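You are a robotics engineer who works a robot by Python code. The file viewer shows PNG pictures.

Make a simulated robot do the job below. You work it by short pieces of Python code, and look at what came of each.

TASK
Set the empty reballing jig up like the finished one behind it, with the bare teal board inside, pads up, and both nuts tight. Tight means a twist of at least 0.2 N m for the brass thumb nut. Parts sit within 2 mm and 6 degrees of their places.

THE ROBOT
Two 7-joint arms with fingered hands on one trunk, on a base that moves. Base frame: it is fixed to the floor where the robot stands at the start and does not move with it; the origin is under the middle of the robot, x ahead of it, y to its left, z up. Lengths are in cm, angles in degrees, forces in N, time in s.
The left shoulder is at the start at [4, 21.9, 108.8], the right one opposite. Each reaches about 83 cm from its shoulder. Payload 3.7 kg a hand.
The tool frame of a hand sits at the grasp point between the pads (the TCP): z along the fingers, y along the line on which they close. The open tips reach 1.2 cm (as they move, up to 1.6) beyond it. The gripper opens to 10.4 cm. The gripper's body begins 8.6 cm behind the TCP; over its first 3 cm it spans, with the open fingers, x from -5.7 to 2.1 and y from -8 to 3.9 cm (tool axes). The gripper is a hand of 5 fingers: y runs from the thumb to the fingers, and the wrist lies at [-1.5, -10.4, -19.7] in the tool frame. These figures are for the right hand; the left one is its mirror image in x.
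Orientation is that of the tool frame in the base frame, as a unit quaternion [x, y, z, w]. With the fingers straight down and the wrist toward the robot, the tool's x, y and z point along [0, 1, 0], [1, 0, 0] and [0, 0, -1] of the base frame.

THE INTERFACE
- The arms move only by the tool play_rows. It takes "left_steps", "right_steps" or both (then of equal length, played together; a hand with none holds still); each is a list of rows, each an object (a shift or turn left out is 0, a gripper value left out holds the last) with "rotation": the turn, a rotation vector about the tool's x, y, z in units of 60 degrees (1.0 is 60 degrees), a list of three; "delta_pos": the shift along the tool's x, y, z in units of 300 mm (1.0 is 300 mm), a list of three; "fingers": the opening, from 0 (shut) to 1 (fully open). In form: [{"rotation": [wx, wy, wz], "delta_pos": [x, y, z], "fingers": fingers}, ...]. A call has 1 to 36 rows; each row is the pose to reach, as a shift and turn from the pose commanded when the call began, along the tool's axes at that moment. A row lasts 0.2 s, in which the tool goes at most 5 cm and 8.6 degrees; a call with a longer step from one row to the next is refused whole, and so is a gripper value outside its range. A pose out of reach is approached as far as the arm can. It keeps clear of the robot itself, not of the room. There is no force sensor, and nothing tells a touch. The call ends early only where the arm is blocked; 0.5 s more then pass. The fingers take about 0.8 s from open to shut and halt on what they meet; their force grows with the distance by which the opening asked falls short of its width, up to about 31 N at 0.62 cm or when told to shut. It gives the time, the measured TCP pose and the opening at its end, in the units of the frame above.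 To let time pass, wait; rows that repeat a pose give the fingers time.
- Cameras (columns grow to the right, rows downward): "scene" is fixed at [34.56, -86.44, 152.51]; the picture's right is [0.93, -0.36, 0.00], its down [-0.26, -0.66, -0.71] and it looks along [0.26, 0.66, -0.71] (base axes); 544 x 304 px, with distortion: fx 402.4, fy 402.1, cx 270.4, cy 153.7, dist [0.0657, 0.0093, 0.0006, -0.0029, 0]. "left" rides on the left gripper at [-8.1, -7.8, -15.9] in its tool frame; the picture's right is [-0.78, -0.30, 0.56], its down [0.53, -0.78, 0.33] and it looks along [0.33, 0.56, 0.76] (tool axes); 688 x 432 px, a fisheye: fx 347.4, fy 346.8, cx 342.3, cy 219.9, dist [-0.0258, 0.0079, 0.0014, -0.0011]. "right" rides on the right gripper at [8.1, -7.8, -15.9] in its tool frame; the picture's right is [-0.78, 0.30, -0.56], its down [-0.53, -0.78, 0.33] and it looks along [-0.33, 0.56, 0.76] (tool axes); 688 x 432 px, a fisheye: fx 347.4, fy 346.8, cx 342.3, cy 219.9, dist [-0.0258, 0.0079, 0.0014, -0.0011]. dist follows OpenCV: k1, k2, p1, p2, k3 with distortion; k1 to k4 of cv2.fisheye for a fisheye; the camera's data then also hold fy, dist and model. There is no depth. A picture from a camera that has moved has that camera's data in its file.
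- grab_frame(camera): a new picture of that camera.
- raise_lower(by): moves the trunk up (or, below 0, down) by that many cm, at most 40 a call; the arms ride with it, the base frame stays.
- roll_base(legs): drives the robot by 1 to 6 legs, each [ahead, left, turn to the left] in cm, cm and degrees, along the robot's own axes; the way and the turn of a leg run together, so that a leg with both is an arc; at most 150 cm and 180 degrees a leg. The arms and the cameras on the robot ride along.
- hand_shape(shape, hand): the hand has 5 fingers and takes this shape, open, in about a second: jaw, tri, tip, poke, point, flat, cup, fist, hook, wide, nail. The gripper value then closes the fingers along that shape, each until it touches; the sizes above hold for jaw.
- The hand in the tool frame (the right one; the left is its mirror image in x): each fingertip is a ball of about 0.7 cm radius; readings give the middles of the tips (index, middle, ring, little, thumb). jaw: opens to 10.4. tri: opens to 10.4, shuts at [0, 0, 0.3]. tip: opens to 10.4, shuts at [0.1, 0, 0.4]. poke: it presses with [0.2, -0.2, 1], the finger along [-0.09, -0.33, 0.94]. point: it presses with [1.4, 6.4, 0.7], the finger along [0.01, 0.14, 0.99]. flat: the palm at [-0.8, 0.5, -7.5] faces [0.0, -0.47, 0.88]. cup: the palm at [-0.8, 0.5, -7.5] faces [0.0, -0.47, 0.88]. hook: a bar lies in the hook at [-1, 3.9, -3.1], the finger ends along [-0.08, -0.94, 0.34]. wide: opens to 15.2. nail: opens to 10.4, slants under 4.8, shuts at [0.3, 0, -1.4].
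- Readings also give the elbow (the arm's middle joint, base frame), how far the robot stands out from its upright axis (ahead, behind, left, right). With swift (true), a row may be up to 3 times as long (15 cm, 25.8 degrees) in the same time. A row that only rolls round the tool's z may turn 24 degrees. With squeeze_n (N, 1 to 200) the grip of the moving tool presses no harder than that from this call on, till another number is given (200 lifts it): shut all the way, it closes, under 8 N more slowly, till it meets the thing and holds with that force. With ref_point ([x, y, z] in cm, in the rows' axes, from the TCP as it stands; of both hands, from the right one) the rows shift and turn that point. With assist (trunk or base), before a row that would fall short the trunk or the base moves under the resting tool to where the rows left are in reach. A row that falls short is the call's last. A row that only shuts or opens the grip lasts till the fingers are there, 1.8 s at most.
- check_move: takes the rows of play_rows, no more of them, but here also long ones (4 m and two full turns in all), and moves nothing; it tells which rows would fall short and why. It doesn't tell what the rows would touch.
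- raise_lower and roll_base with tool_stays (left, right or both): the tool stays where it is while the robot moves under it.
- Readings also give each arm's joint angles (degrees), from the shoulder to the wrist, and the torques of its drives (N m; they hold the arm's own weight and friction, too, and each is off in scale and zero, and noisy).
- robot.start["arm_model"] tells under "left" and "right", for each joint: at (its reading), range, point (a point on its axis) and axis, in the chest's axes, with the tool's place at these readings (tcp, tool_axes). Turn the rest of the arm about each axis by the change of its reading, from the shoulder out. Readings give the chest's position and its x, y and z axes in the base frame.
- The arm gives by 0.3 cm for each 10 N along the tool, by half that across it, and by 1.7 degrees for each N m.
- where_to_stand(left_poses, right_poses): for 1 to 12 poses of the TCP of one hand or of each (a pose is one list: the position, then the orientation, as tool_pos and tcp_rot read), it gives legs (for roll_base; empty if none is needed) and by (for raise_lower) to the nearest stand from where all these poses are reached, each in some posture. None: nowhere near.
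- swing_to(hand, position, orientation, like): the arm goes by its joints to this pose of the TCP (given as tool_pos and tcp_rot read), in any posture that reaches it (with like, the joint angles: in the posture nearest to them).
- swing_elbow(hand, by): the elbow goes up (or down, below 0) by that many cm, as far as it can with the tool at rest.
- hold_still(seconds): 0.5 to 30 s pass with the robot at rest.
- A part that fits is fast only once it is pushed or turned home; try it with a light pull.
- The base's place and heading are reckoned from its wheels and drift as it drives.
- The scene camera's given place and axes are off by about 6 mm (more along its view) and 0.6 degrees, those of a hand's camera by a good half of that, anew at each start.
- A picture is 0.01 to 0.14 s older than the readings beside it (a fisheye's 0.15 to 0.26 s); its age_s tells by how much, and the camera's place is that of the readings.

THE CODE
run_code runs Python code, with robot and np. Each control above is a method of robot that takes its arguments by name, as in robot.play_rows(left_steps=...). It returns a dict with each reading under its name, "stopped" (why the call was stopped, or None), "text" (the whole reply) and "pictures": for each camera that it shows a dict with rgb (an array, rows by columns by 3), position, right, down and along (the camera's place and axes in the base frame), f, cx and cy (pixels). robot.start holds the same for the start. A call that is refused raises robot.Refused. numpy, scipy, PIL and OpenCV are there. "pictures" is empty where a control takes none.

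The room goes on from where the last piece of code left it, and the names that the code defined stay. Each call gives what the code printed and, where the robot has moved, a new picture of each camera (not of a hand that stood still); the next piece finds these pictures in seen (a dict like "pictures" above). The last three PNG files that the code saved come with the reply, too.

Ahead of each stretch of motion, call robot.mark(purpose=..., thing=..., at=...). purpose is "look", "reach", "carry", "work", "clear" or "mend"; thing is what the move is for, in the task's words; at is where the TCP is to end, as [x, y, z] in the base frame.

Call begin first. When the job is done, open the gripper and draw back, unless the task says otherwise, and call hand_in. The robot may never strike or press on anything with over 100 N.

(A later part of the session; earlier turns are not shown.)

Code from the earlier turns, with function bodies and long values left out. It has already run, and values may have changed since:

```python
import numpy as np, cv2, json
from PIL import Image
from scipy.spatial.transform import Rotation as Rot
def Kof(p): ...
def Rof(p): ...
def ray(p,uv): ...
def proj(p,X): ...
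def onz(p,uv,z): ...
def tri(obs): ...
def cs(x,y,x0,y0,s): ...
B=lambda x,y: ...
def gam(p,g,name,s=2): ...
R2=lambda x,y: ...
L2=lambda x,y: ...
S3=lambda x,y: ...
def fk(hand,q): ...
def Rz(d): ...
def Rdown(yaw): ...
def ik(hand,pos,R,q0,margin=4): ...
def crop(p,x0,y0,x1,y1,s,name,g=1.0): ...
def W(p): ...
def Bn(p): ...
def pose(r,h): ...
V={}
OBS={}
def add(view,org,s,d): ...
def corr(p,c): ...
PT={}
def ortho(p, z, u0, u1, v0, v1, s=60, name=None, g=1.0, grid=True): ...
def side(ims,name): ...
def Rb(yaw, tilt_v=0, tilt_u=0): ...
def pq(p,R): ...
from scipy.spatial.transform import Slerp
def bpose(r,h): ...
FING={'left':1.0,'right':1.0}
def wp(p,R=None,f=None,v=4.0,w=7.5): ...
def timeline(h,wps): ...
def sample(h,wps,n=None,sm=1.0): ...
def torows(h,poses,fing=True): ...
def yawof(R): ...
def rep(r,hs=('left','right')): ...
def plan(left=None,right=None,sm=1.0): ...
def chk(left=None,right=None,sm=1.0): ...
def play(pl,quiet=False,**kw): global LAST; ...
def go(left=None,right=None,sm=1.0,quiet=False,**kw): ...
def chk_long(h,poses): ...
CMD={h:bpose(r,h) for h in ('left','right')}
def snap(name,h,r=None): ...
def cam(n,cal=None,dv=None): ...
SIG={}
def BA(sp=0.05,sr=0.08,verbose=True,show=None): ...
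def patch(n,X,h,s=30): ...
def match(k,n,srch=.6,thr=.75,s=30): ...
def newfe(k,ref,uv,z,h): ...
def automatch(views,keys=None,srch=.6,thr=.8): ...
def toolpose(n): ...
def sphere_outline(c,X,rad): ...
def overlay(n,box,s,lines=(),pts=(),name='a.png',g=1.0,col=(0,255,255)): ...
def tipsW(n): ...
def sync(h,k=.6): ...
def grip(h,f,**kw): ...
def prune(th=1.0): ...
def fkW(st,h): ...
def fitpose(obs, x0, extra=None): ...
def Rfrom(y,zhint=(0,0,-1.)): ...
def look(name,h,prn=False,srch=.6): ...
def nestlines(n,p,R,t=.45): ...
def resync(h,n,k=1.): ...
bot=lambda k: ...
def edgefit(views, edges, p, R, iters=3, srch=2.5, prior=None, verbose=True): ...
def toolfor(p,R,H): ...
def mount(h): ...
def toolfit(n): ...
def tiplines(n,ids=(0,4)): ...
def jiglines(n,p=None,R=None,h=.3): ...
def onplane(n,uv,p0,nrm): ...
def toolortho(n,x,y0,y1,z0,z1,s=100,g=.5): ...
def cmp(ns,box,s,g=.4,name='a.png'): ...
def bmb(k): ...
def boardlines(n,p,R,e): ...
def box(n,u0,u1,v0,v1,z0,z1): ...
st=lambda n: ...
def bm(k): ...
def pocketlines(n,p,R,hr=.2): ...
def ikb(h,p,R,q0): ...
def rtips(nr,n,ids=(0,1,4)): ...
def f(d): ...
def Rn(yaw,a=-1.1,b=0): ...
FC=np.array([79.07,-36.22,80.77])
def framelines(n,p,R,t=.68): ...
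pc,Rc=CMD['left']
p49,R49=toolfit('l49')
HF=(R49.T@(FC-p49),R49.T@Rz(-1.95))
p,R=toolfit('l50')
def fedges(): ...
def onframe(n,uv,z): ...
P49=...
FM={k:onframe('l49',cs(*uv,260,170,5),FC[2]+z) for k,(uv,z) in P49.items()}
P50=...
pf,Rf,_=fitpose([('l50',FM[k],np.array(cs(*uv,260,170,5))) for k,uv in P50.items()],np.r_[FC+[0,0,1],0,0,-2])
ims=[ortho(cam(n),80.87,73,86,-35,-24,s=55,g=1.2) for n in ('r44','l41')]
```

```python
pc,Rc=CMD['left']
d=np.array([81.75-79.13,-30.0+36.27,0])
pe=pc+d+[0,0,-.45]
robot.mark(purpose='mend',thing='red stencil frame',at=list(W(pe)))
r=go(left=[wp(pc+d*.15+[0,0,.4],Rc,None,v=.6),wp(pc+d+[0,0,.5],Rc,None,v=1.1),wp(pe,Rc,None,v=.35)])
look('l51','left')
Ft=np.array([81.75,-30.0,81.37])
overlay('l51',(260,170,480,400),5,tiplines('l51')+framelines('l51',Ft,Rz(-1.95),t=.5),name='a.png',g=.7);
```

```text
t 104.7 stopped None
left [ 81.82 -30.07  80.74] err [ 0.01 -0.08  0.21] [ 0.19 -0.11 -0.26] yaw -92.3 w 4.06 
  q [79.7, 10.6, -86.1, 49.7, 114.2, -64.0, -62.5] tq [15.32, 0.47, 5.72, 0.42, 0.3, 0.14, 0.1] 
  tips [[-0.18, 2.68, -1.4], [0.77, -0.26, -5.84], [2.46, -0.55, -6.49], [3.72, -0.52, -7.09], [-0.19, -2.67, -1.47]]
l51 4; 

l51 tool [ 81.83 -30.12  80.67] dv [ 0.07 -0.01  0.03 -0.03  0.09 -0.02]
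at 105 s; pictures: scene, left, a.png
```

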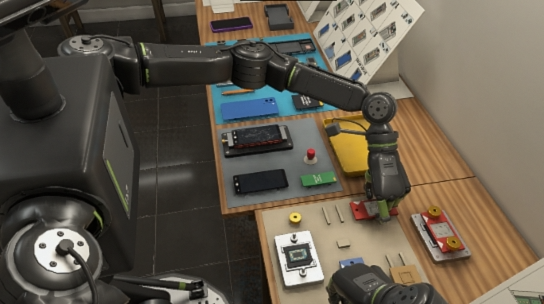

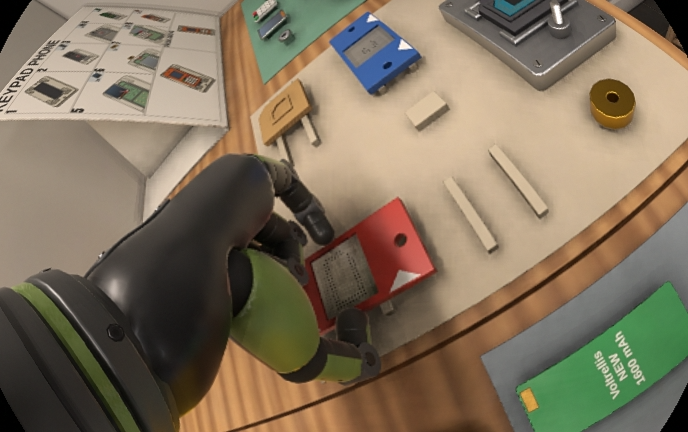

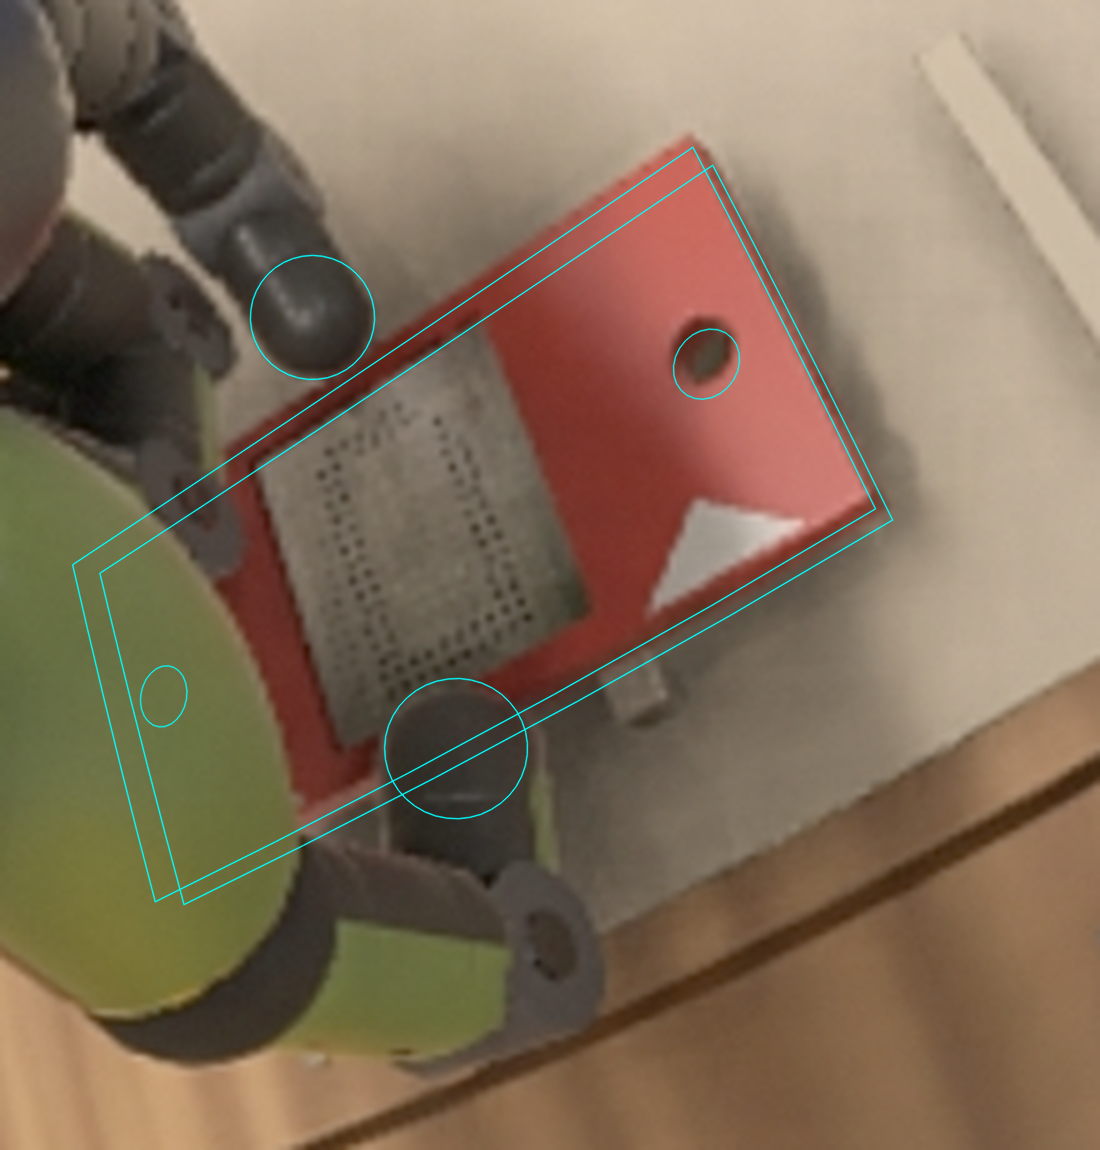

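```python
pc,Rc=CMD['left']
rows=[(pc,Rc,.49),(pc+[0,0,.05],Rc,.49)]
Rt=Rb(-92); sl=Slerp([0,1],Rot.from_matrix([Rc,Rt]))
for k in (.2,.55,.85,1): rows.append((pc+np.array([-.05,0,2.95])*k,sl(k).as_matrix(),.49))
r=play({'left':rows})
r=robot.hand_shape(shape='tri',hand='left'); LAST=r; FING['left']=1.; rep(r,['left'])
look('l52','left')
overlay('l52',(260,170,480,400),5,tiplines('l52',(0,1,4))+framelines('l52',Ft,Rz(-1.95),t=.5),name='a.png',g=.7);
```

```text
t 107.0 stopped None
left [ 81.75 -29.93  83.59] err [-0.01  0.06  0.11] [ 0.23  0.02 -0.37] yaw -92.4 w 5.09 
  q [83.4, 11.3, -87.8, 52.0, 115.4, -65.2, -59.5] tq [17.38, -0.04, 6.22, -0.21, 0.51, 0.39, 0.13] 
  tips [[-0.1, 3.2, -1.12], [0.78, -0.37, -4.75], [2.43, -0.71, -5.53], [3.64, -0.84, -6.17], [-0.13, -3.29, -1.34]]
t 107.9 stopped None
left [ 81.75 -29.93  83.58] err [-0.01  0.06  0.1 ] [ 0.23  0.02 -0.37] yaw -92.4 w 9.76 
  q [83.3, 11.3, -87.8, 52.0, 115.3, -65.2, -59.5] tq [16.97, 0.1, 6.72, 0.03, 0.64, 0.44, 0.05] 
  tips [[-0.86, 5.82, 0.32], [0.95, 5.18, 0.5], [2.43, -0.71, -5.53], [3.64, -0.84, -6.17], [-0.13, -5.97, 0.14]]
l52 6; 

l52 tool [ 81.62 -30.05  83.5 ] dv [ 0.    0.   -0.01  0.02  0.    0.01]
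at 108 s; pictures: scene, left, a.png
```

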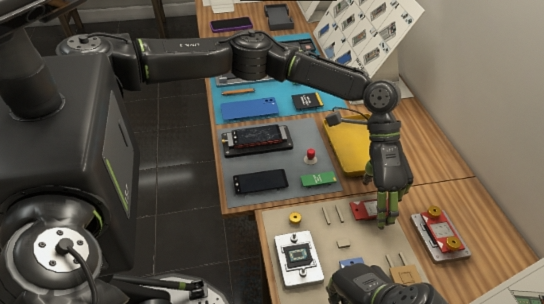

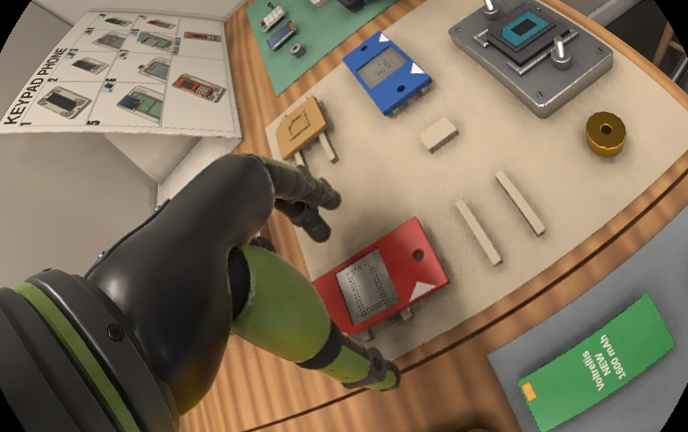

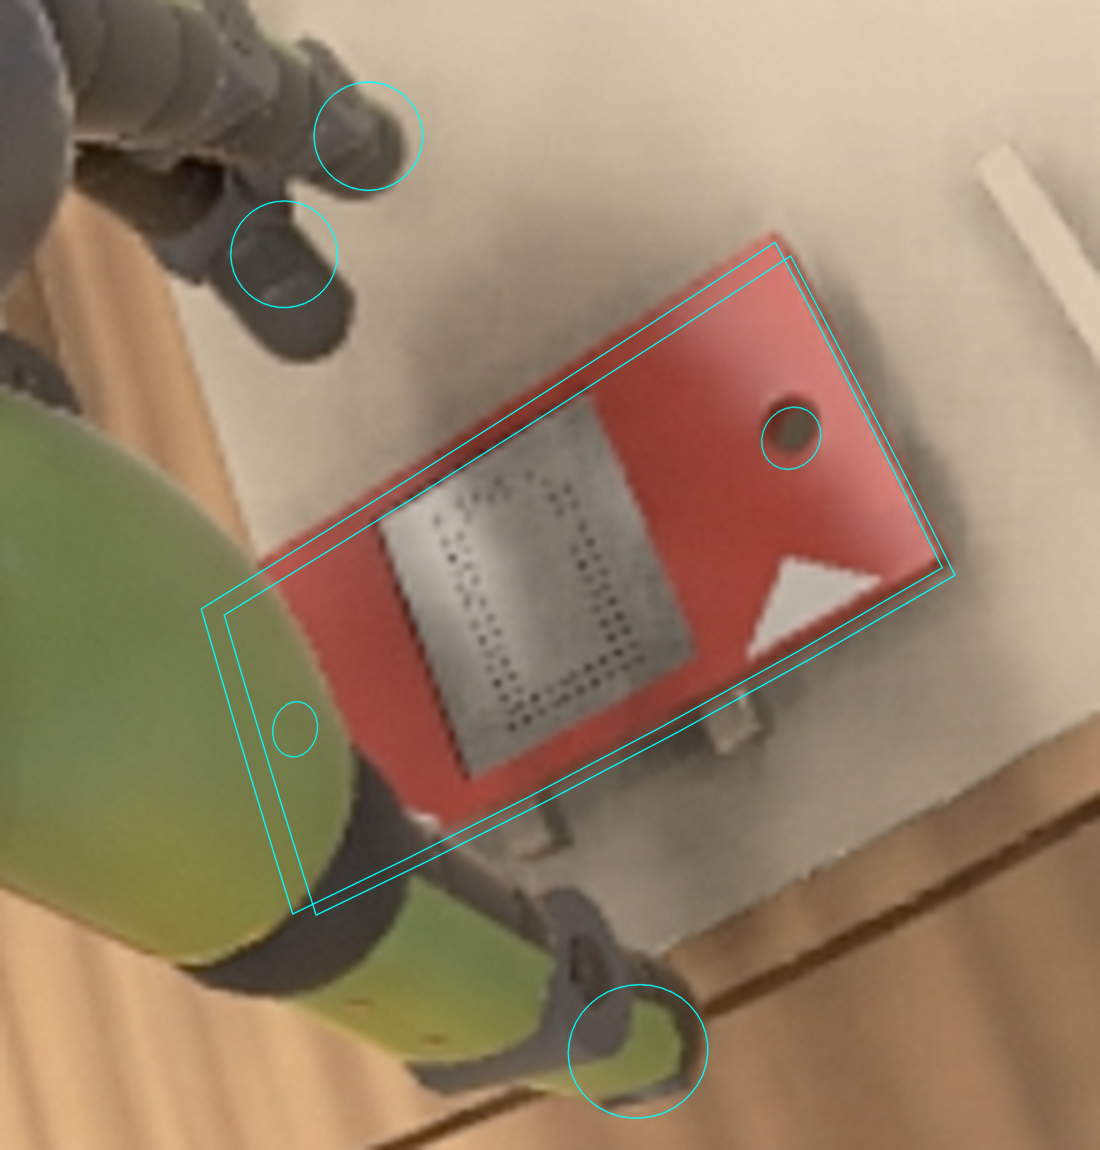

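```python
P52={'c1':(775,231),'c2':(937,560),'h':(791,425),'t1':(786,557),'t2':(882,579),'t3':(748,659),'w1':(593,397),'w2':(696,654),'w3':(470,777),'w4':(378,522)}
FM['h']=np.array([-3.8,0,0]); 
for k in FM:
    if k!='h': FM[k]=FM[k]+[0,.06,0]
pf,Rf,_=fitpose([('l52',FM[k],np.array(cs(*uv,260,170,5))) for k,uv in P52.items()],np.r_[Ft,0,0,-2],extra=lambda x:np.array([(x[2]-81.37)/.03,x[3]/.2,x[4]/.2]))
Ft=pf.copy(); yf=np.degrees(np.arctan2(Rf[1,0],Rf[0,0])); print(Ft,yf)
Rt=Rb(-90+yf+.3)@Rot.from_euler('x',-.7,degrees=True).as_matrix()
pg=np.array([Ft[0]+.05,Ft[1]+.02,81.33])
robot.mark(purpose='reach',thing='red stencil frame',at=list(W(pg)))
pc,Rc=CMD['left']
rows=[(pc+[0,0,-.15],Rc,.82),(np.r_[pg[:2],83.0],Rt,.68),(np.r_[pg[:2],82.5],Rt,.6),(np.r_[pg[:2],82.0],Rt,.57),(np.r_[pg[:2],81.6],Rt,.57),(pg,Rt,.57)]
r=play({'left':rows})
look('l53','left')
overlay('l53',(260,170,480,400),5,tiplines('l53',(0,1,4))+framelines('l53',Ft,Rf,t=.5),name='a.png',g=.7)
p,R=toolfit('l53'); print(p+np.array(r['left_fingertips'])[[0,1,4]]@R.T)
```

```text
pose [ 81.7  -30.12  81.38  -0.    -0.01  -2.09] res 0.88 0.46
[ 81.7  -30.12  81.38] -2.091741928549768
t 109.5 stopped None
left [ 81.58 -30.13  81.31] err [-0.17 -0.02 -0.02] [-0.2  -0.32 -0.01] yaw -91.8 w 5.97 
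  q [80.7, 11.3, -87.2, 51.6, 114.6, -63.2, -61.0] tq [15.84, 0.79, 5.5, 0.09, 0.32, 0.3, 0.12] 
  tips [[-0.85, 3.72, 0.51], [0.98, 3.67, 0.39], [2.43, -0.71, -5.53], [3.75, -0.8, -6.18], [-0.05, -3.71, 0.38]]
l53 5; 

l53 tool [ 81.62 -30.14  81.48] dv [-0.03 -0.   -0.04  0.03 -0.01 -0.02]
[[ 80.65 -33.84  81.02]
 [ 82.48 -33.85  81.14]
 [ 81.69 -26.44  81.05]]
at 109 s; pictures: scene, left, a.png
```

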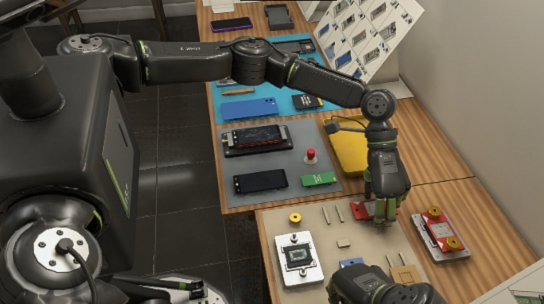

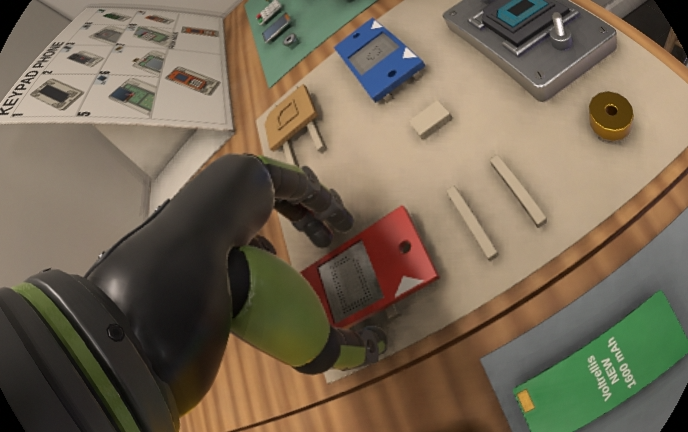

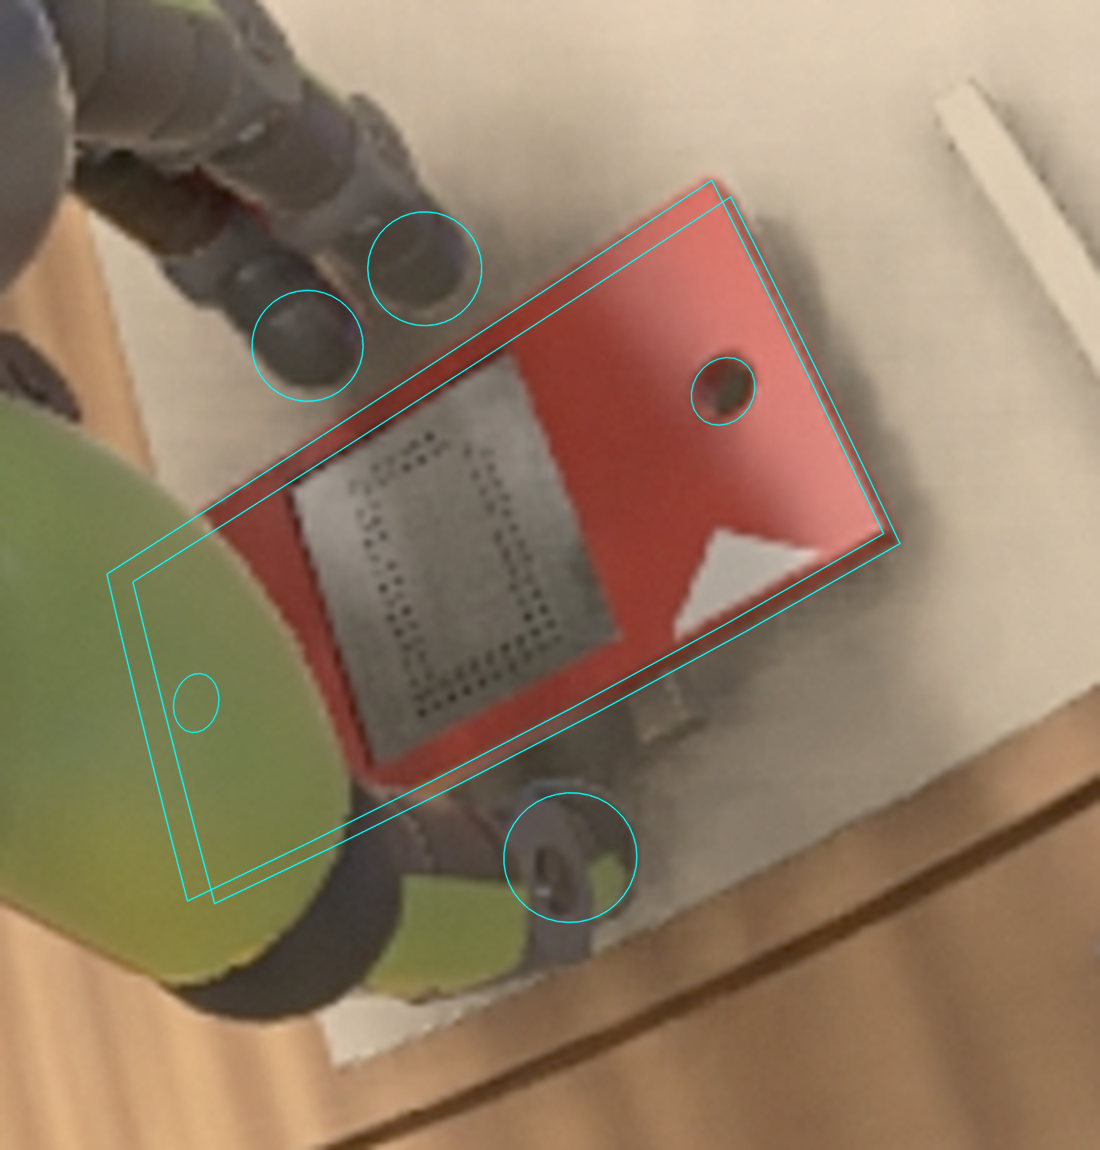

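```python
pc,Rc=CMD['left']
pg=pc+[.04,0,-.08]
r=play({'left':[(pg,Rc,.5),(pg,Rc,.42),(pg,Rc,.34),(pg,Rc,0.),(pg,Rc,0.)]},squeeze_n=10)
look('l54','left')
p54,R54=toolfit('l54'); HF=(R54.T@(Ft-p54),R54.T@Rf)
print(p54+np.array(r['left_fingertips'])[[0,1,4]]@R54.T)
overlay('l54',(260,170,480,400),5,tiplines('l54',(0,1,4))+framelines('l54',Ft,Rf,t=.5),name='a.png',g=.7);
```

```text
t 111.1 stopped None
left [ 81.79 -29.96  81.37] err [-0.01  0.15  0.12] [ 0.03 -0.3   0.11] yaw -91.7 w 4.15 
  q [80.8, 11.1, -87.2, 51.0, 114.6, -63.4, -61.1] tq [15.28, -0.58, 5.47, 0.17, 0.39, 0.58, 0.03] 
  tips [[-0.8, 2.82, 0.41], [0.95, 2.8, 0.49], [2.55, -0.6, -6.48], [3.55, -0.67, -7.0], [-0.08, -2.77, 0.28]]
l54 4; 

l54 tool [ 81.72 -30.06  81.43] dv [-0.09 -0.05 -0.01  0.06 -0.06 -0.01]
[[ 80.83 -32.86  81.04]
 [ 82.58 -32.89  80.97]
 [ 81.72 -27.29  81.12]]
at 111 s; pictures: scene, left, a.png
```

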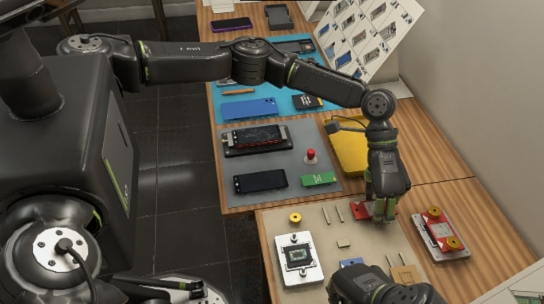

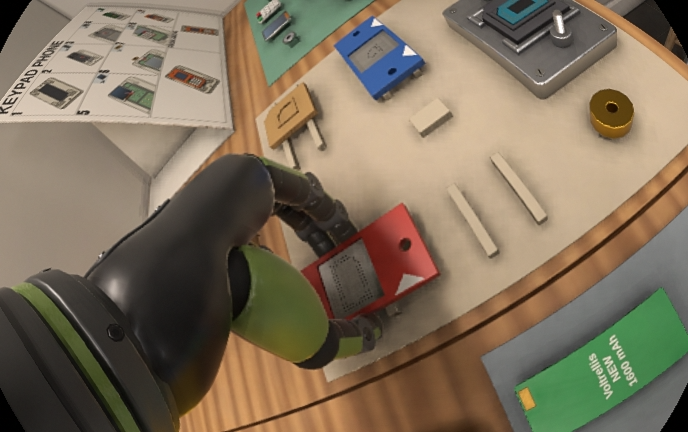

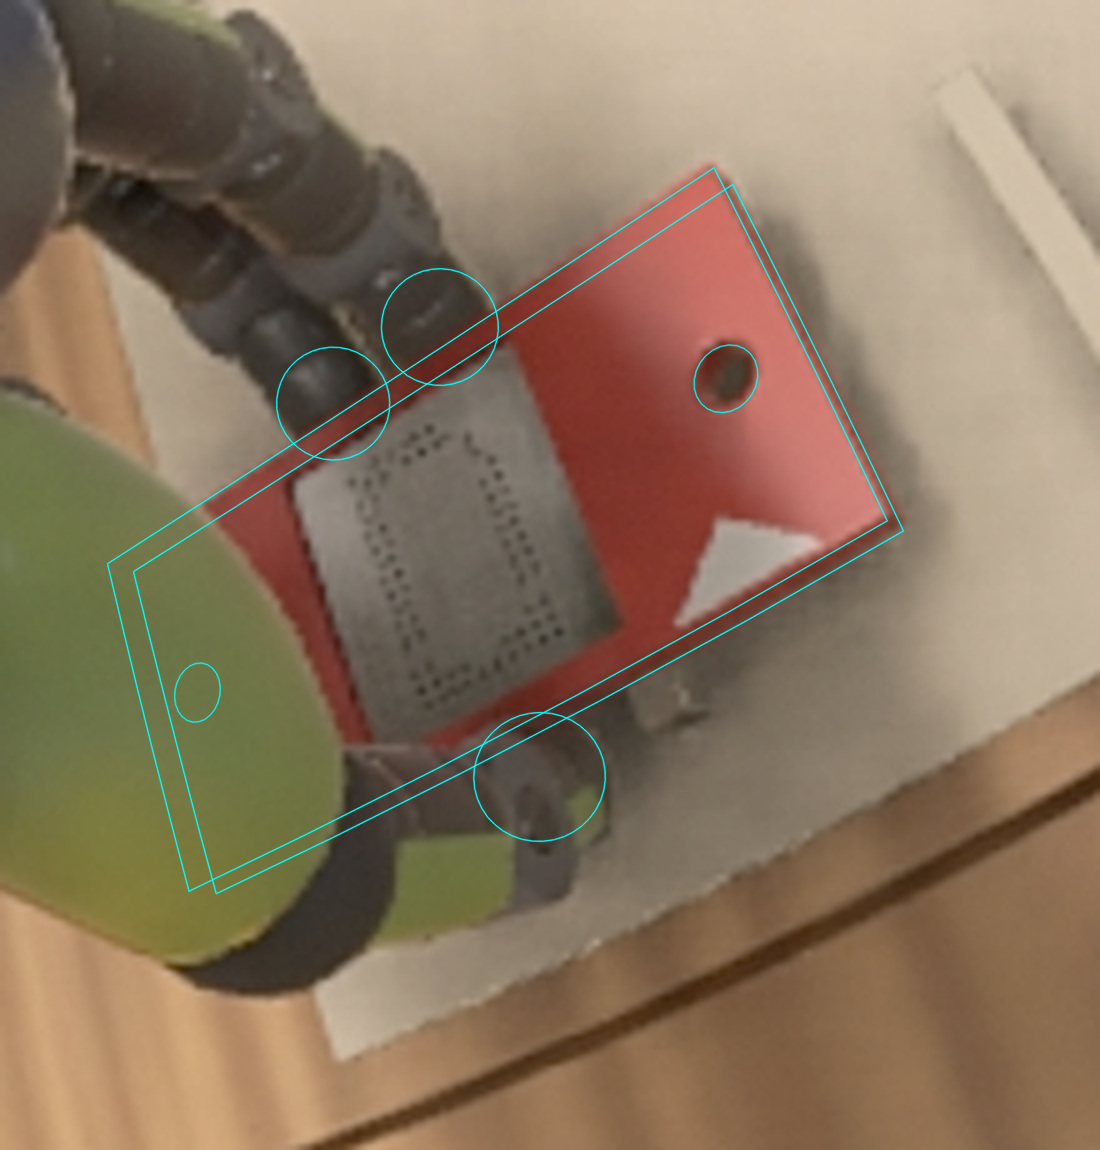

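```python
robot.mark(purpose='carry',thing='red stencil frame',at=list(W([62.7,-38.5,83.0])))
pc,Rc=CMD['left']
r=go(left=[wp(pc+[0,0,.6],Rc,None,v=.4),wp(pc+[-.1,0,2.0],Rc,None,v=.8)])
look('l55','left')
p,R=toolfit('l55')
overlay('l55',(260,170,480,400),5,tiplines('l55',(0,1,4))+framelines('l55',p+R@HF[0],R@HF[1],t=.5),name='a.png',g=.7);
```

```text
t 112.4 stopped None
left [ 81.72 -30.2   83.21] err [ 0.03 -0.1  -0.04] [-0.08 -0.31  0.11] yaw -91.7 w 4.11 
  q [82.2, 11.7, -86.4, 52.6, 114.4, -64.4, -59.4] tq [17.35, -0.09, 6.77, -0.24, 0.74, 0.36, 0.04] 
  tips [[-0.9, 2.87, 0.41], [0.89, 2.89, 0.39], [2.5, -0.33, -6.61], [3.7, -0.52, -7.0], [-0.09, -2.78, 0.28]]
l55 4; 

l55 tool [ 81.61 -30.23  83.04] dv [ 0.12  0.09 -0.05 -0.03  0.03  0.01]
at 112 s; pictures: scene, left, a.png
```

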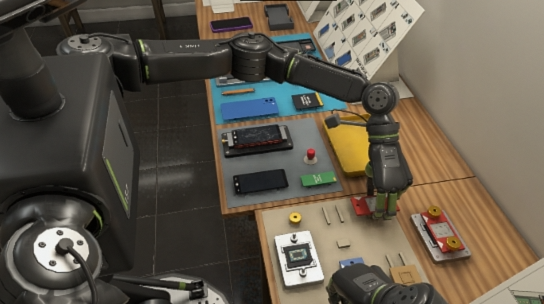

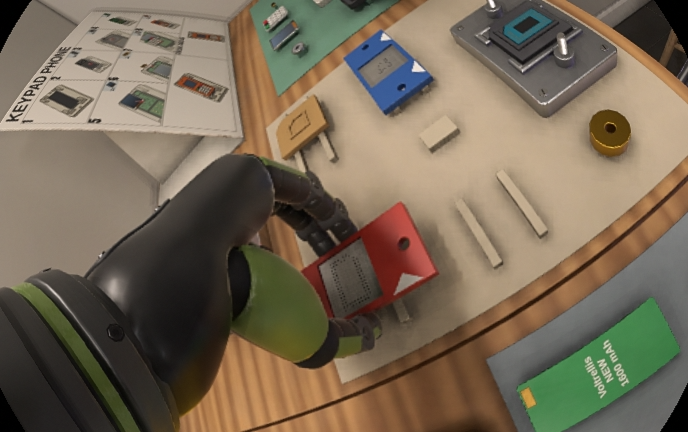

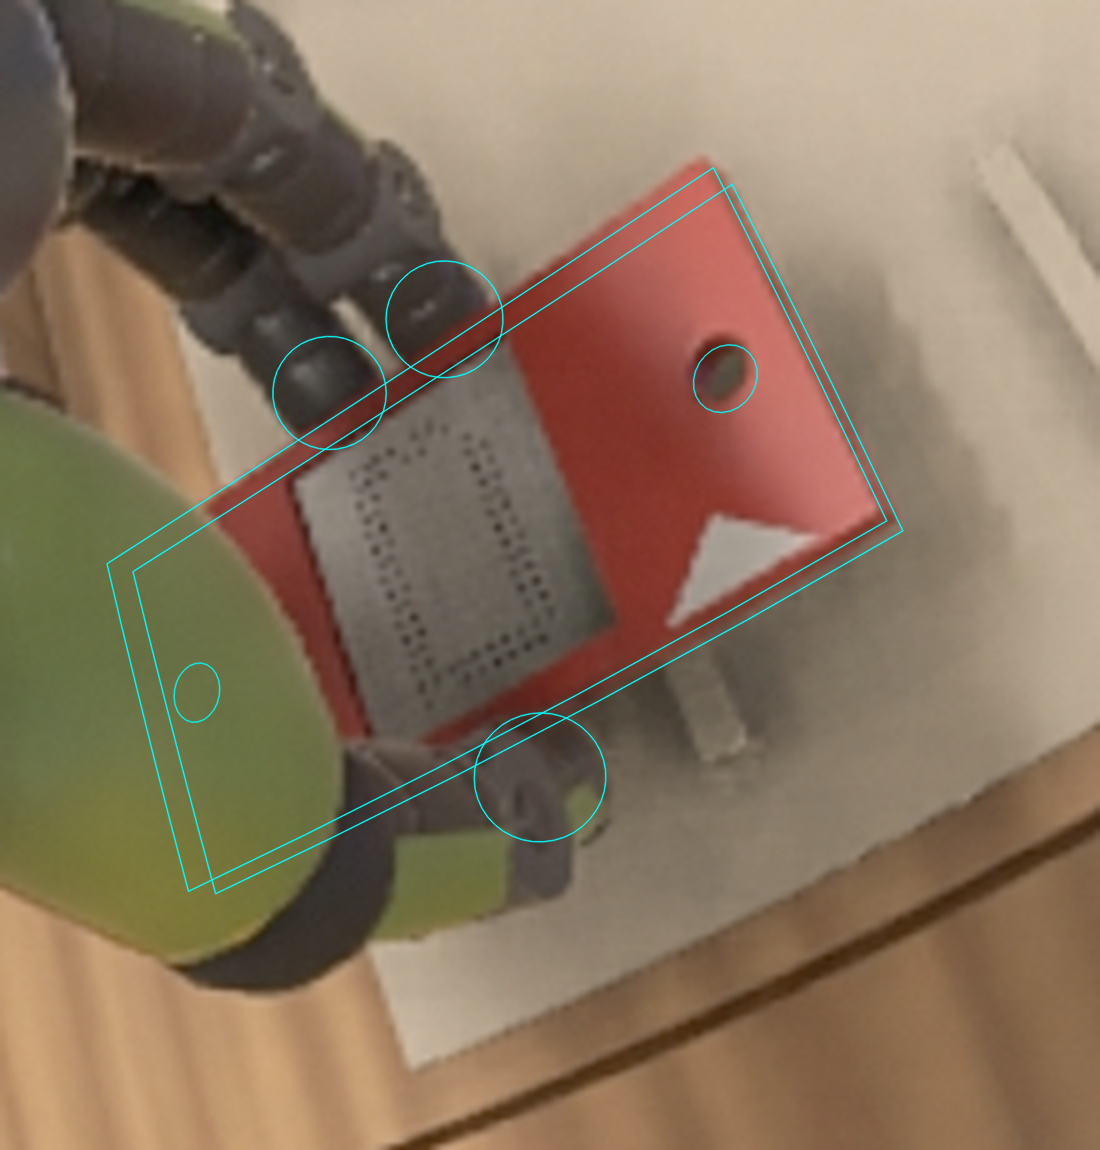

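```python
P55={'c1':(705,156),'c2':(878,511),'h':(721,366),'t1':(714,513),'t2':(818,537),'t3':(665,626),'w1':(507,340),'w2':(614,624),'w4':(294,482)}
p,R=toolfit('l55'); pf0=p+R@HF[0]
pf,Rf,_=fitpose([('l55',FM[k],np.array(cs(*uv,260,170,5))) for k,uv in P55.items()],np.r_[pf0,0,0,-2],extra=lambda x:np.array([(x[2]-pf0[2])/.06,x[3]/1,x[4]/1.5]))
HF=(R.T@(pf-p),R.T@Rf); print(pf0,HF[0])
ims=[ortho(cam(n),83.8,60.7,64.7,-44.3,-40.3,s=75,g=1.1)[:300,:300] for n in ('r42','r44','l41','l47','r47')]
ims2=[ortho(cam(n),83.8,60.7,64.7,-36.7,-32.7,s=75,g=1.1)[:300,:300] for n in ('r42','r44','l41','l47','r47')]
Image.fromarray(np.vstack([np.hstack(ims),np.hstack(ims2)])).save('a.png')
ims=[ortho(cam(n),82.27,60.7,64.7,-44.3,-40.3,s=75,g=1.1)[:300,:300] for n in ('r42','r44','l41','l47','l40')]
ims2=[ortho(cam(n),82.27,60.7,64.7,-36.7,-32.7,s=75,g=1.1)[:300,:300] for n in ('r42','r44','l41','l47','r47')]
Image.fromarray(np.vstack([np.hstack(ims),np.hstack(ims2)])).save('b.png')
```

```text
pose [ 81.6  -30.32  83.03   0.07   1.1   -1.75] res 1.13 0.62
[ 81.6  -30.29  82.99] [-0.01  0.09  0.01]
at 112 s; pictures: a.png, b.png
```

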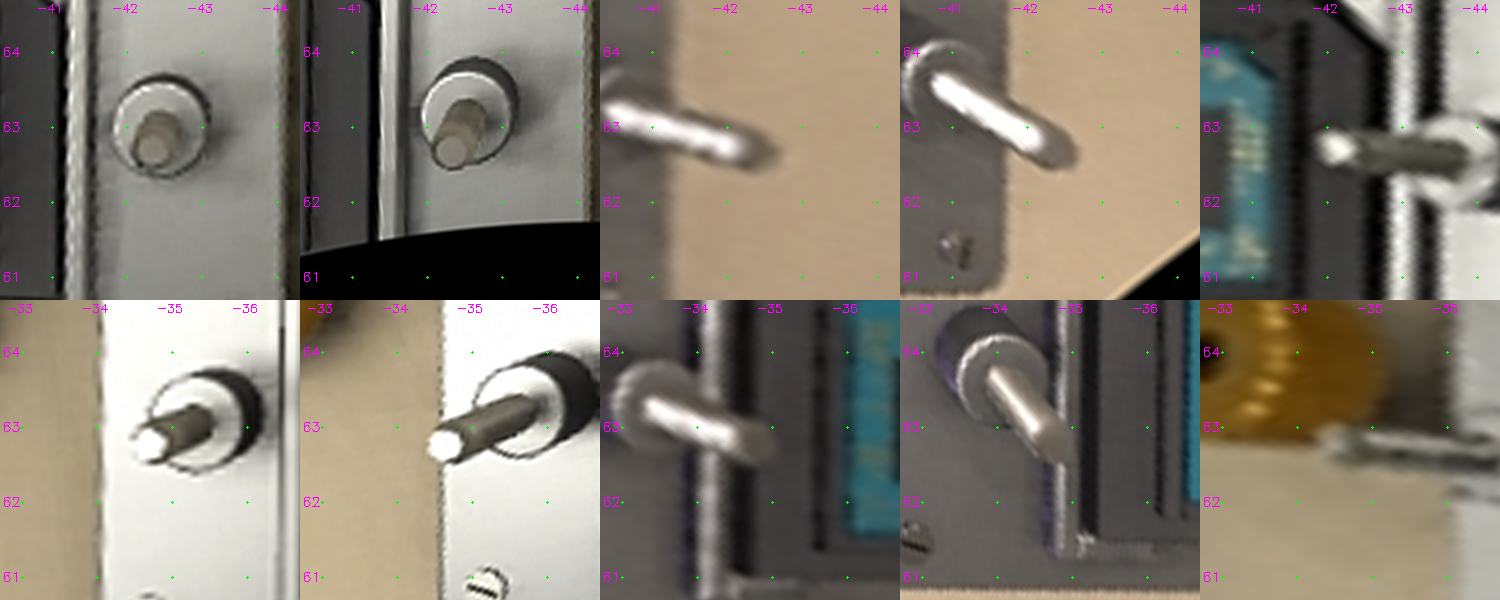

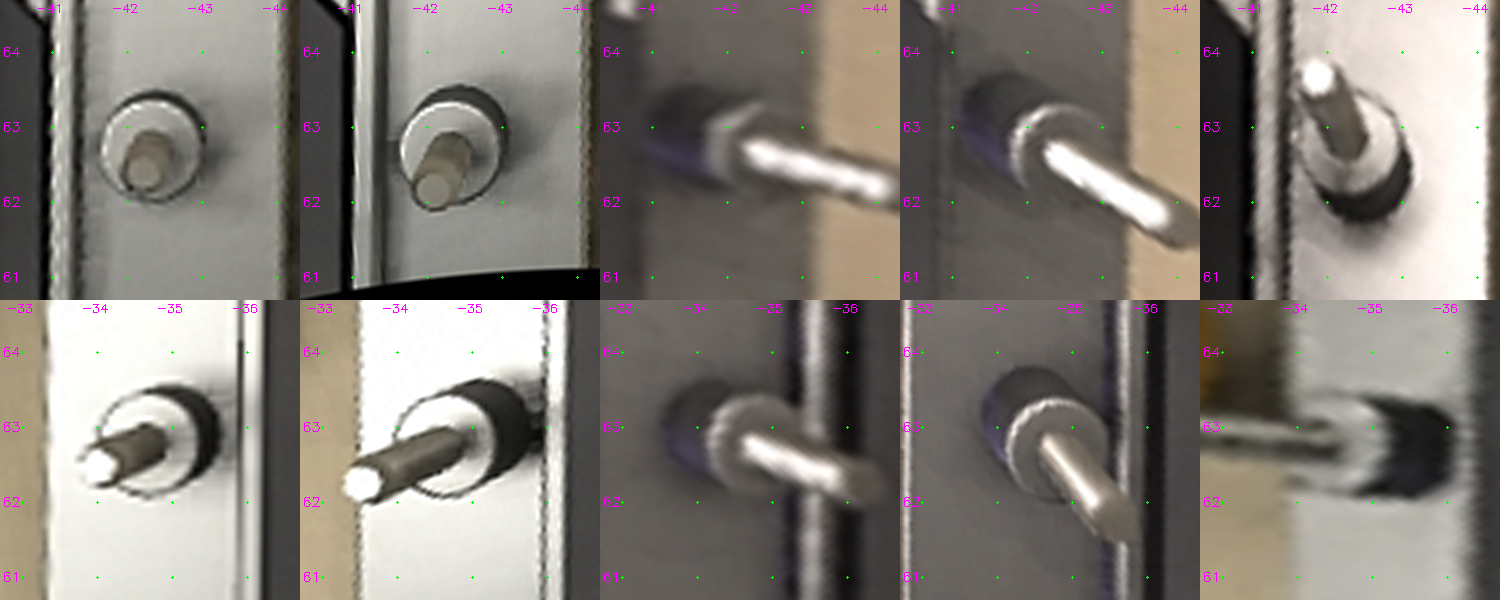

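```python
SR=np.array([62.68,-42.32,83.9]); SL=np.array([62.78,-34.72,83.9]); SC=(SR+SL)/2; RFJ=Rz(89.25)
pt_,Rt=toolfor(np.r_[SC[:2],85.0],RFJ,HF); print(pt_,yawof(Rt),Rt.round(3))
pc,Rc=CMD['left']
Lw=[wp([79,-31.3,85.6],Rb(-78),None,v=2.5),wp([64,-38,85.9],Rz(-6)@Rt,None,v=2.5),wp(pt_,Rt,None,v=.9)]
chk(left=Lw)
r=go(left=Lw)
look('l56','left'); look('r56','right')
p,R=toolfit('l56'); pf=p+R@HF[0]; Rf=R@HF[1]; print(pf,Rot.from_matrix(RFJ.T@Rf).as_rotvec()*57.3)
def studlines(n):
    t=np.linspace(0,2*np.pi,25); L=[]
    for S in (SR,SL):
        for rad,z in ((.2,83.9),(.7,82.27)): L.append(proj(cam(n),W(np.c_[S[0]+rad*np.cos(t),S[1]+rad*np.sin(t),0*t+z])))
    return L
overlay('l56',(260,170,480,400),5,framelines('l56',pf,Rf,t=.5)+studlines('l56'),name='a.png',g=.7)
overlay('r56',(270,60,430,210),7,framelines('r56',pf,Rf,t=.5)+studlines('r56'),name='b.png',g=.7);
```

```text
[ 62.64 -38.51  85.01] -0.9354114848653837 [[ 0.02  1.    0.01]
 [ 1.   -0.02  0.02]
 [ 0.02  0.01 -1.  ]]
15 rows: every row is in reach
left fingertips at the last pose, as now bent (base frame): [[57.1, -50.8, 84.6], [57.5, -49.0, 84.6], [54.4, -46.9, 91.6], [54.5, -45.7, 92.0], [51.7, -48.7, 84.6]]
t 115.9 stopped None
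left [ 62.56 -38.49  84.88] err [-0.08  0.02 -0.13] [ 0.24 -0.23 -0.08] yaw -1.0 w 4.2 
  q [95.2, -3.0, -102.1, 109.1, 56.0, -92.5, 113.3] tq [12.67, 2.1, 7.17, -0.68, -0.73, -0.14, 0.02] 
  tips [[-0.9, 2.87, 0.41], [0.99, 2.81, 0.31], [2.5, -0.33, -6.61], [3.7, -0.52, -7.0], [-0.14, -2.82, 0.32]]
l56 10; 

l56 tool [ 62.5  -38.53  84.79] dv [-0.02  0.14  0.13 -0.05 -0.07  0.09]
r56 4; 

r56 tool [ 67.03 -52.98  85.93] dv [-0.04 -0.02 -0.05  0.04 -0.04 -0.04]
[ 62.6  -38.54  84.78] [-0.17 -0.21 -0.24]
at 116 s; pictures: scene, left, a.png, b.png
```

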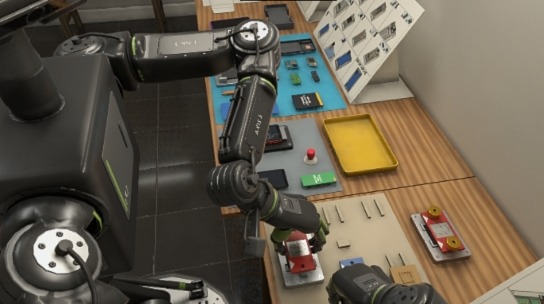

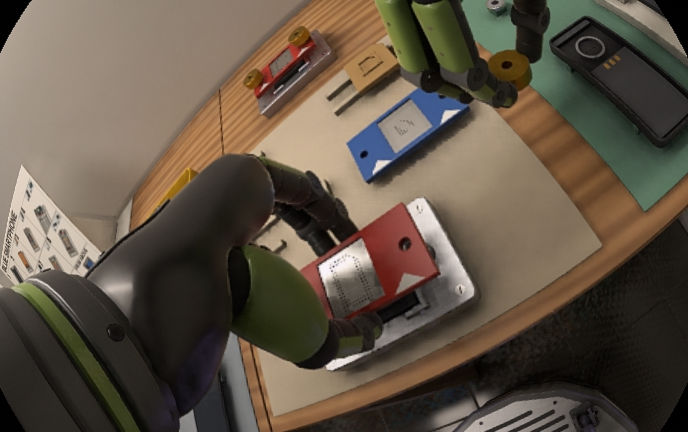

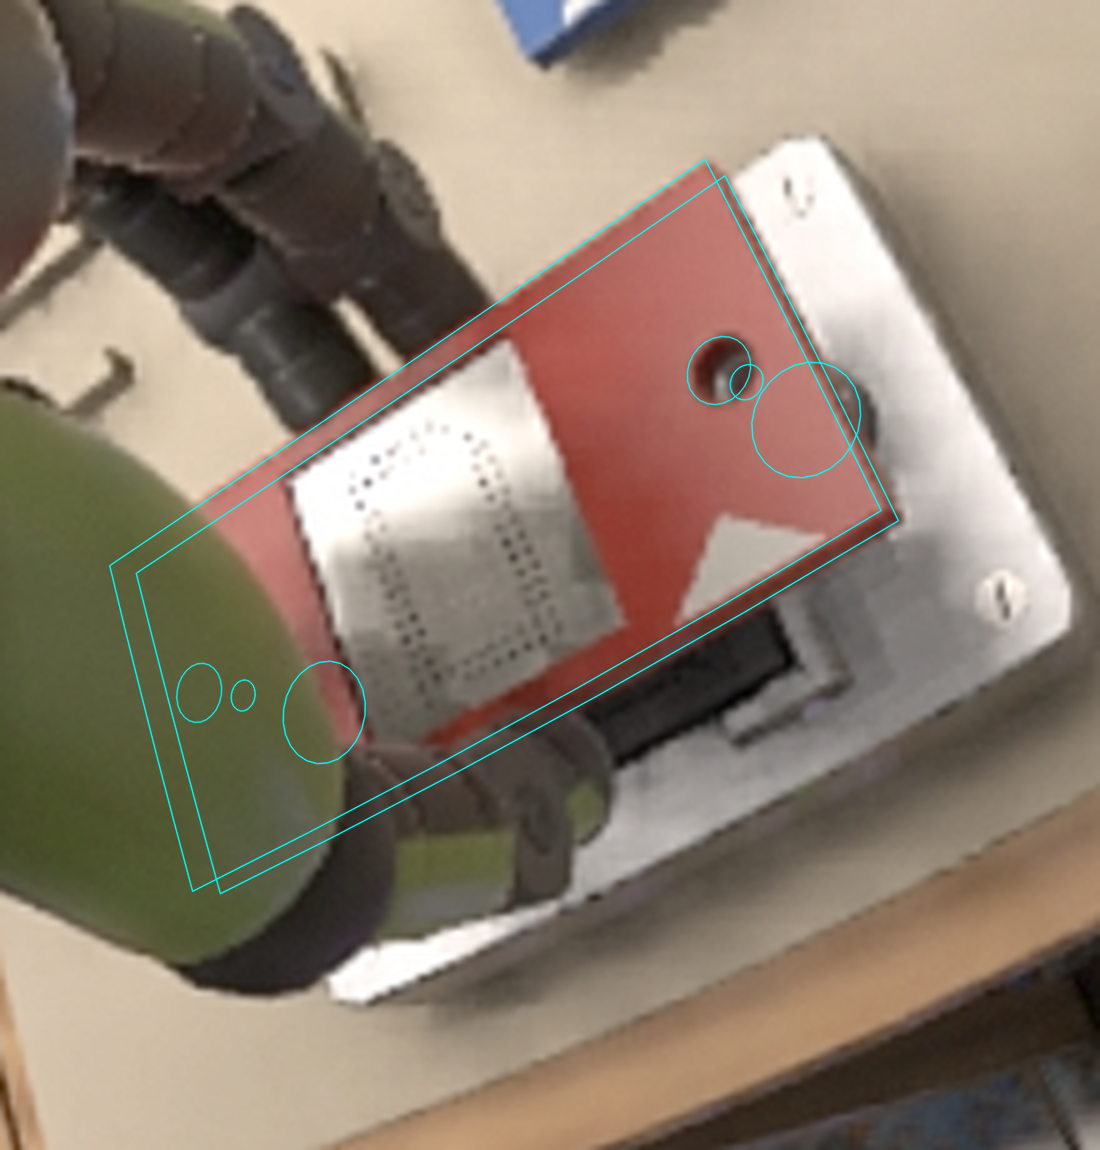

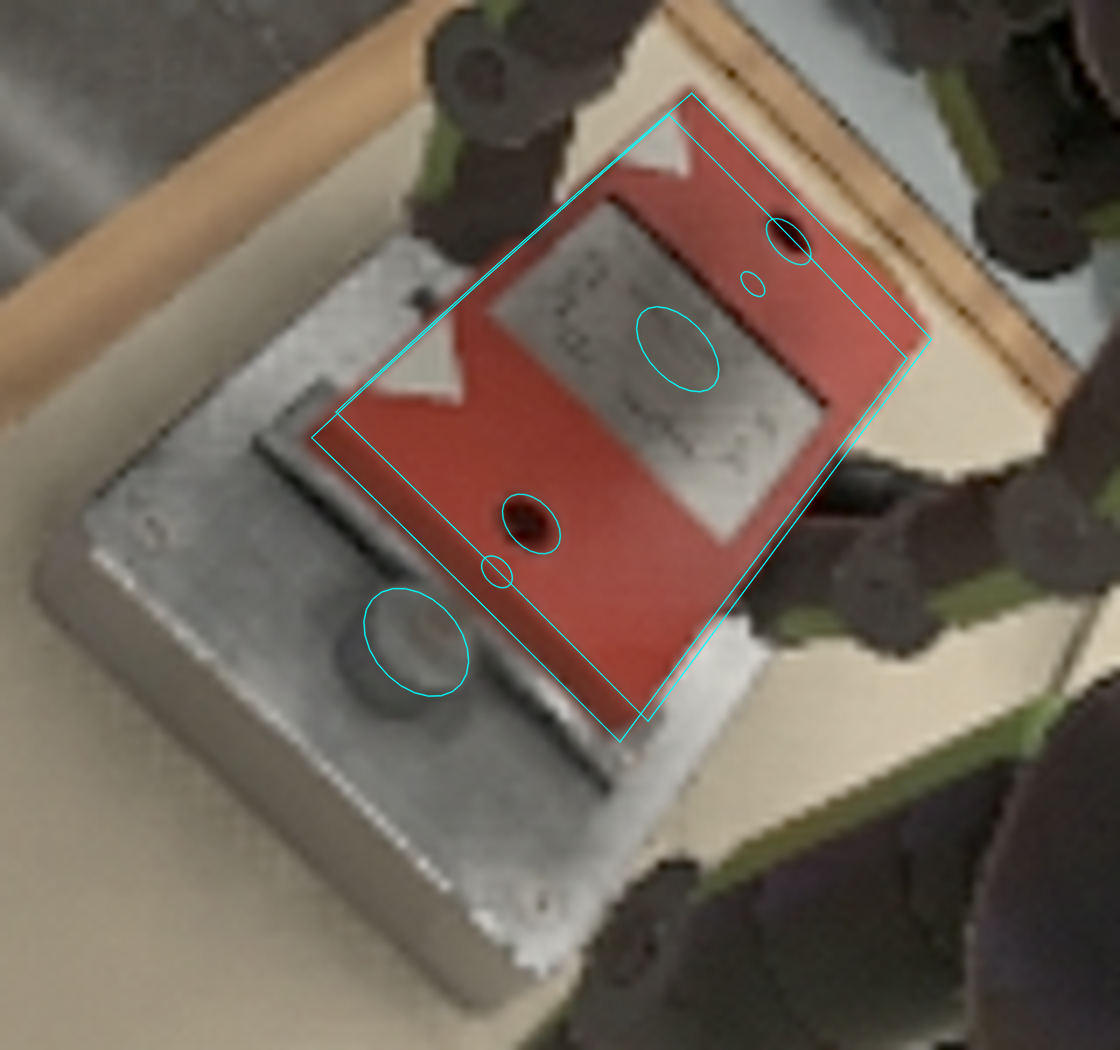

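```python
print([k for n,k in OBS if n=='l56'],[k for n,k in OBS if n=='r56'])
for n,k,uv in [('l56','jFR',cs(799,192,260,170,5)),('l56','jNR',cs(1003,598,260,170,5)),('r56','jNR',cs(154,527,270,60,7)),('r56','jFR',cs(541,900,270,60,7)),('r56','jNL',cs(424,299,270,60,7))]:
    print(n,k,np.array(uv)-proj(cam(n),PT[k])[0],OBS.get((n,k)))
    if (n,k) not in OBS: OBS[n,k]=np.array(uv); SIG[n,k]=.35
BA(sp=.08,verbose=False)
FM['c1']=np.array([-4.7,-2.29,0]); FM['c2']=np.array([-4.7,2.29,0]); FM['h2']=np.array([3.8,0,0]); FM['c3']=np.array([4.7,2.29,0]); FM['c4']=np.array([4.7,-2.29,0]); FM['t1b']=FM['t1']*[-1,1,1]
PL={'c1':(708,159),'c2':(884,511),'h':(722,368),'t1':(722,515),'t2':(825,537),'t3':(675,627),'w1':(513,340),'w2':(627,624)}
PR={'h':(527,521),'h2':(788,234),'c2':(333,411),'c1':(643,715),'c3':(692,92),'c4':(931,337),'t1':(463,403),'t1b':(689,176),'w1':(727,545),'w2':(484,312)}
ob=[('l56',FM[k],np.array(cs(*uv,260,170,5))) for k,uv in PL.items()]+[('r56',FM[k],np.array(cs(*uv,270,60,7))) for k,uv in PR.items()]
pf,Rf,_=fitpose(ob,np.r_[pf,0,0,89])
print('tilt',Rot.from_matrix(Rf@RFJ.T).as_rotvec()*57.3)
print('R',pf+Rf@[-3.8,0,-.5]-SR,'L',pf+Rf@[3.8,0,-.5]-SL)
for n,m,uv in ob: print(n,(proj(cam(n),W(pf+Rf@m))[0]-uv).round(1),end=' ')
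print(toolfit('l56')[0])
```

```text
['fn1', 'fn2', 'ft1', 'ft2', 'blueh1', 'bt1', 'bt2', 'mat_d', 'gmat2', 'ring'] ['bt2', 'mat_c', 'mat_d', 'gmat2']
l56 jFR [ 1.99 -0.67] None
l56 jNR [ 0.12 -0.41] None
r56 jNR [-0.42 -0.75] None
r56 jFR [0.41 0.34] None
r56 jNL [-14.39  16.36] None
pose [ 62.55 -38.59  84.82  -0.43  -1.09  89.03] res 1.37 0.54
tilt [ 0.41 -0.97 -0.22]
R [-0.19 -0.06  0.39] L [-0.16 -0.06  0.45]
l56 [ 0.  -0.4] l56 [0.8 0. ] l56 [0.2 0.4] l56 [-0.3  0.2] l56 [-0.   0.6] l56 [-0.1 -0.6] l56 [-0.1  0.7] l56 [-0.6 -1. ] r56 [0.1 0. ] r56 [-0.1  0.5] r56 [-0.5  0. ] r56 [0.5 0.4] r56 [-0.5 -0.3] r56 [ 0.2 -0.4] r56 [ 0.  -0.4] r56 [0.2 0.7] r56 [-1.4 -1.1] r56 [1.3 0.5] [ 62.5  -38.52  84.79]
at 116 s; pictures: none, as the robot has not moved
```

```python
OBS.pop(('r56','jNL')); OBS.pop(('l56','jFR')); BA(sp=.08,verbose=False)
pf,Rf,_=fitpose(ob,np.r_[pf,0,0,89])
print('R',pf+Rf@[-3.8,0,-.5]-SR,'L',pf+Rf@[3.8,0,-.5]-SL)
p,R=toolfit('l56'); HF=(R.T@(pf-p),R.T@Rf)
pc,Rc=CMD['left']
dR=Rot.from_matrix(RFJ@Rf.T).as_rotvec()*.8; Rn_=Rot.from_rotvec(dR).as_matrix()@Rc
d=SC-(pf+Rf@[0,0,-.5]); print(d,dR*57.3)
p1=pc+[d[0],d[1],-.1]; p2=pc+[d[0],d[1],d[2]-.45]
print(pc,p2)
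r=go(left=[wp(p1,Rn_,None,v=.2),wp(p2,Rn_,None,v=.25)])
look('l57','left'); snap('r57','right'); 
for k in [k for n,k in OBS if n=='r56']: OBS['r57',k]=OBS['r56',k]; SIG['r57',k]=SIG['r56',k]
BA(sp=.08,verbose=False)
p,R=toolfit('l57'); pf=p+R@HF[0]; Rf=R@HF[1]; print('R',pf+Rf@[-3.8,0,-.5]-SR,'L',pf+Rf@[3.8,0,-.5]-SL)
overlay('l57',(340,190,480,320),7,framelines('l57',pf,Rf,t=.5)+studlines('l57'),name='a.png',g=.7)
overlay('r57',(270,60,430,210),7,framelines('r57',pf,Rf,t=.5),name='b.png',g=.7);
```

```text
pose [ 62.55 -38.59  84.82  -0.43  -1.1   89.03] res 1.39 0.54
R [-0.19 -0.07  0.39] L [-0.16 -0.07  0.45]
[ 0.17  0.07 -0.42] [-0.33  0.78  0.18]
[ 62.64 -38.51  85.01] [ 62.81 -38.44  84.14]
t 117.4 stopped None
left [ 62.74 -38.43  84.1 ] err [-0.07  0.01 -0.04] [ 0.03 -0.4  -0.5 ] yaw -1.3 w 4.26 
  q [91.9, -1.5, -99.9, 109.0, 53.8, -94.1, 110.7] tq [11.99, 1.49, 6.87, -0.88, -0.79, -0.27, 0.1] 
  tips [[-0.9, 2.87, 0.41], [0.99, 2.81, 0.31], [2.5, -0.33, -6.61], [3.7, -0.52, -7.0], [-0.23, -2.77, 0.34]]
l57 10; 

l57 tool [ 62.76 -38.39  84.13] dv [-0.09  0.08 -0.06  0.03 -0.09  0.06]
R [ 0.06  0.06 -0.24] L [ 0.1   0.06 -0.24]
at 117 s; pictures: scene, left, a.png, b.png
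```

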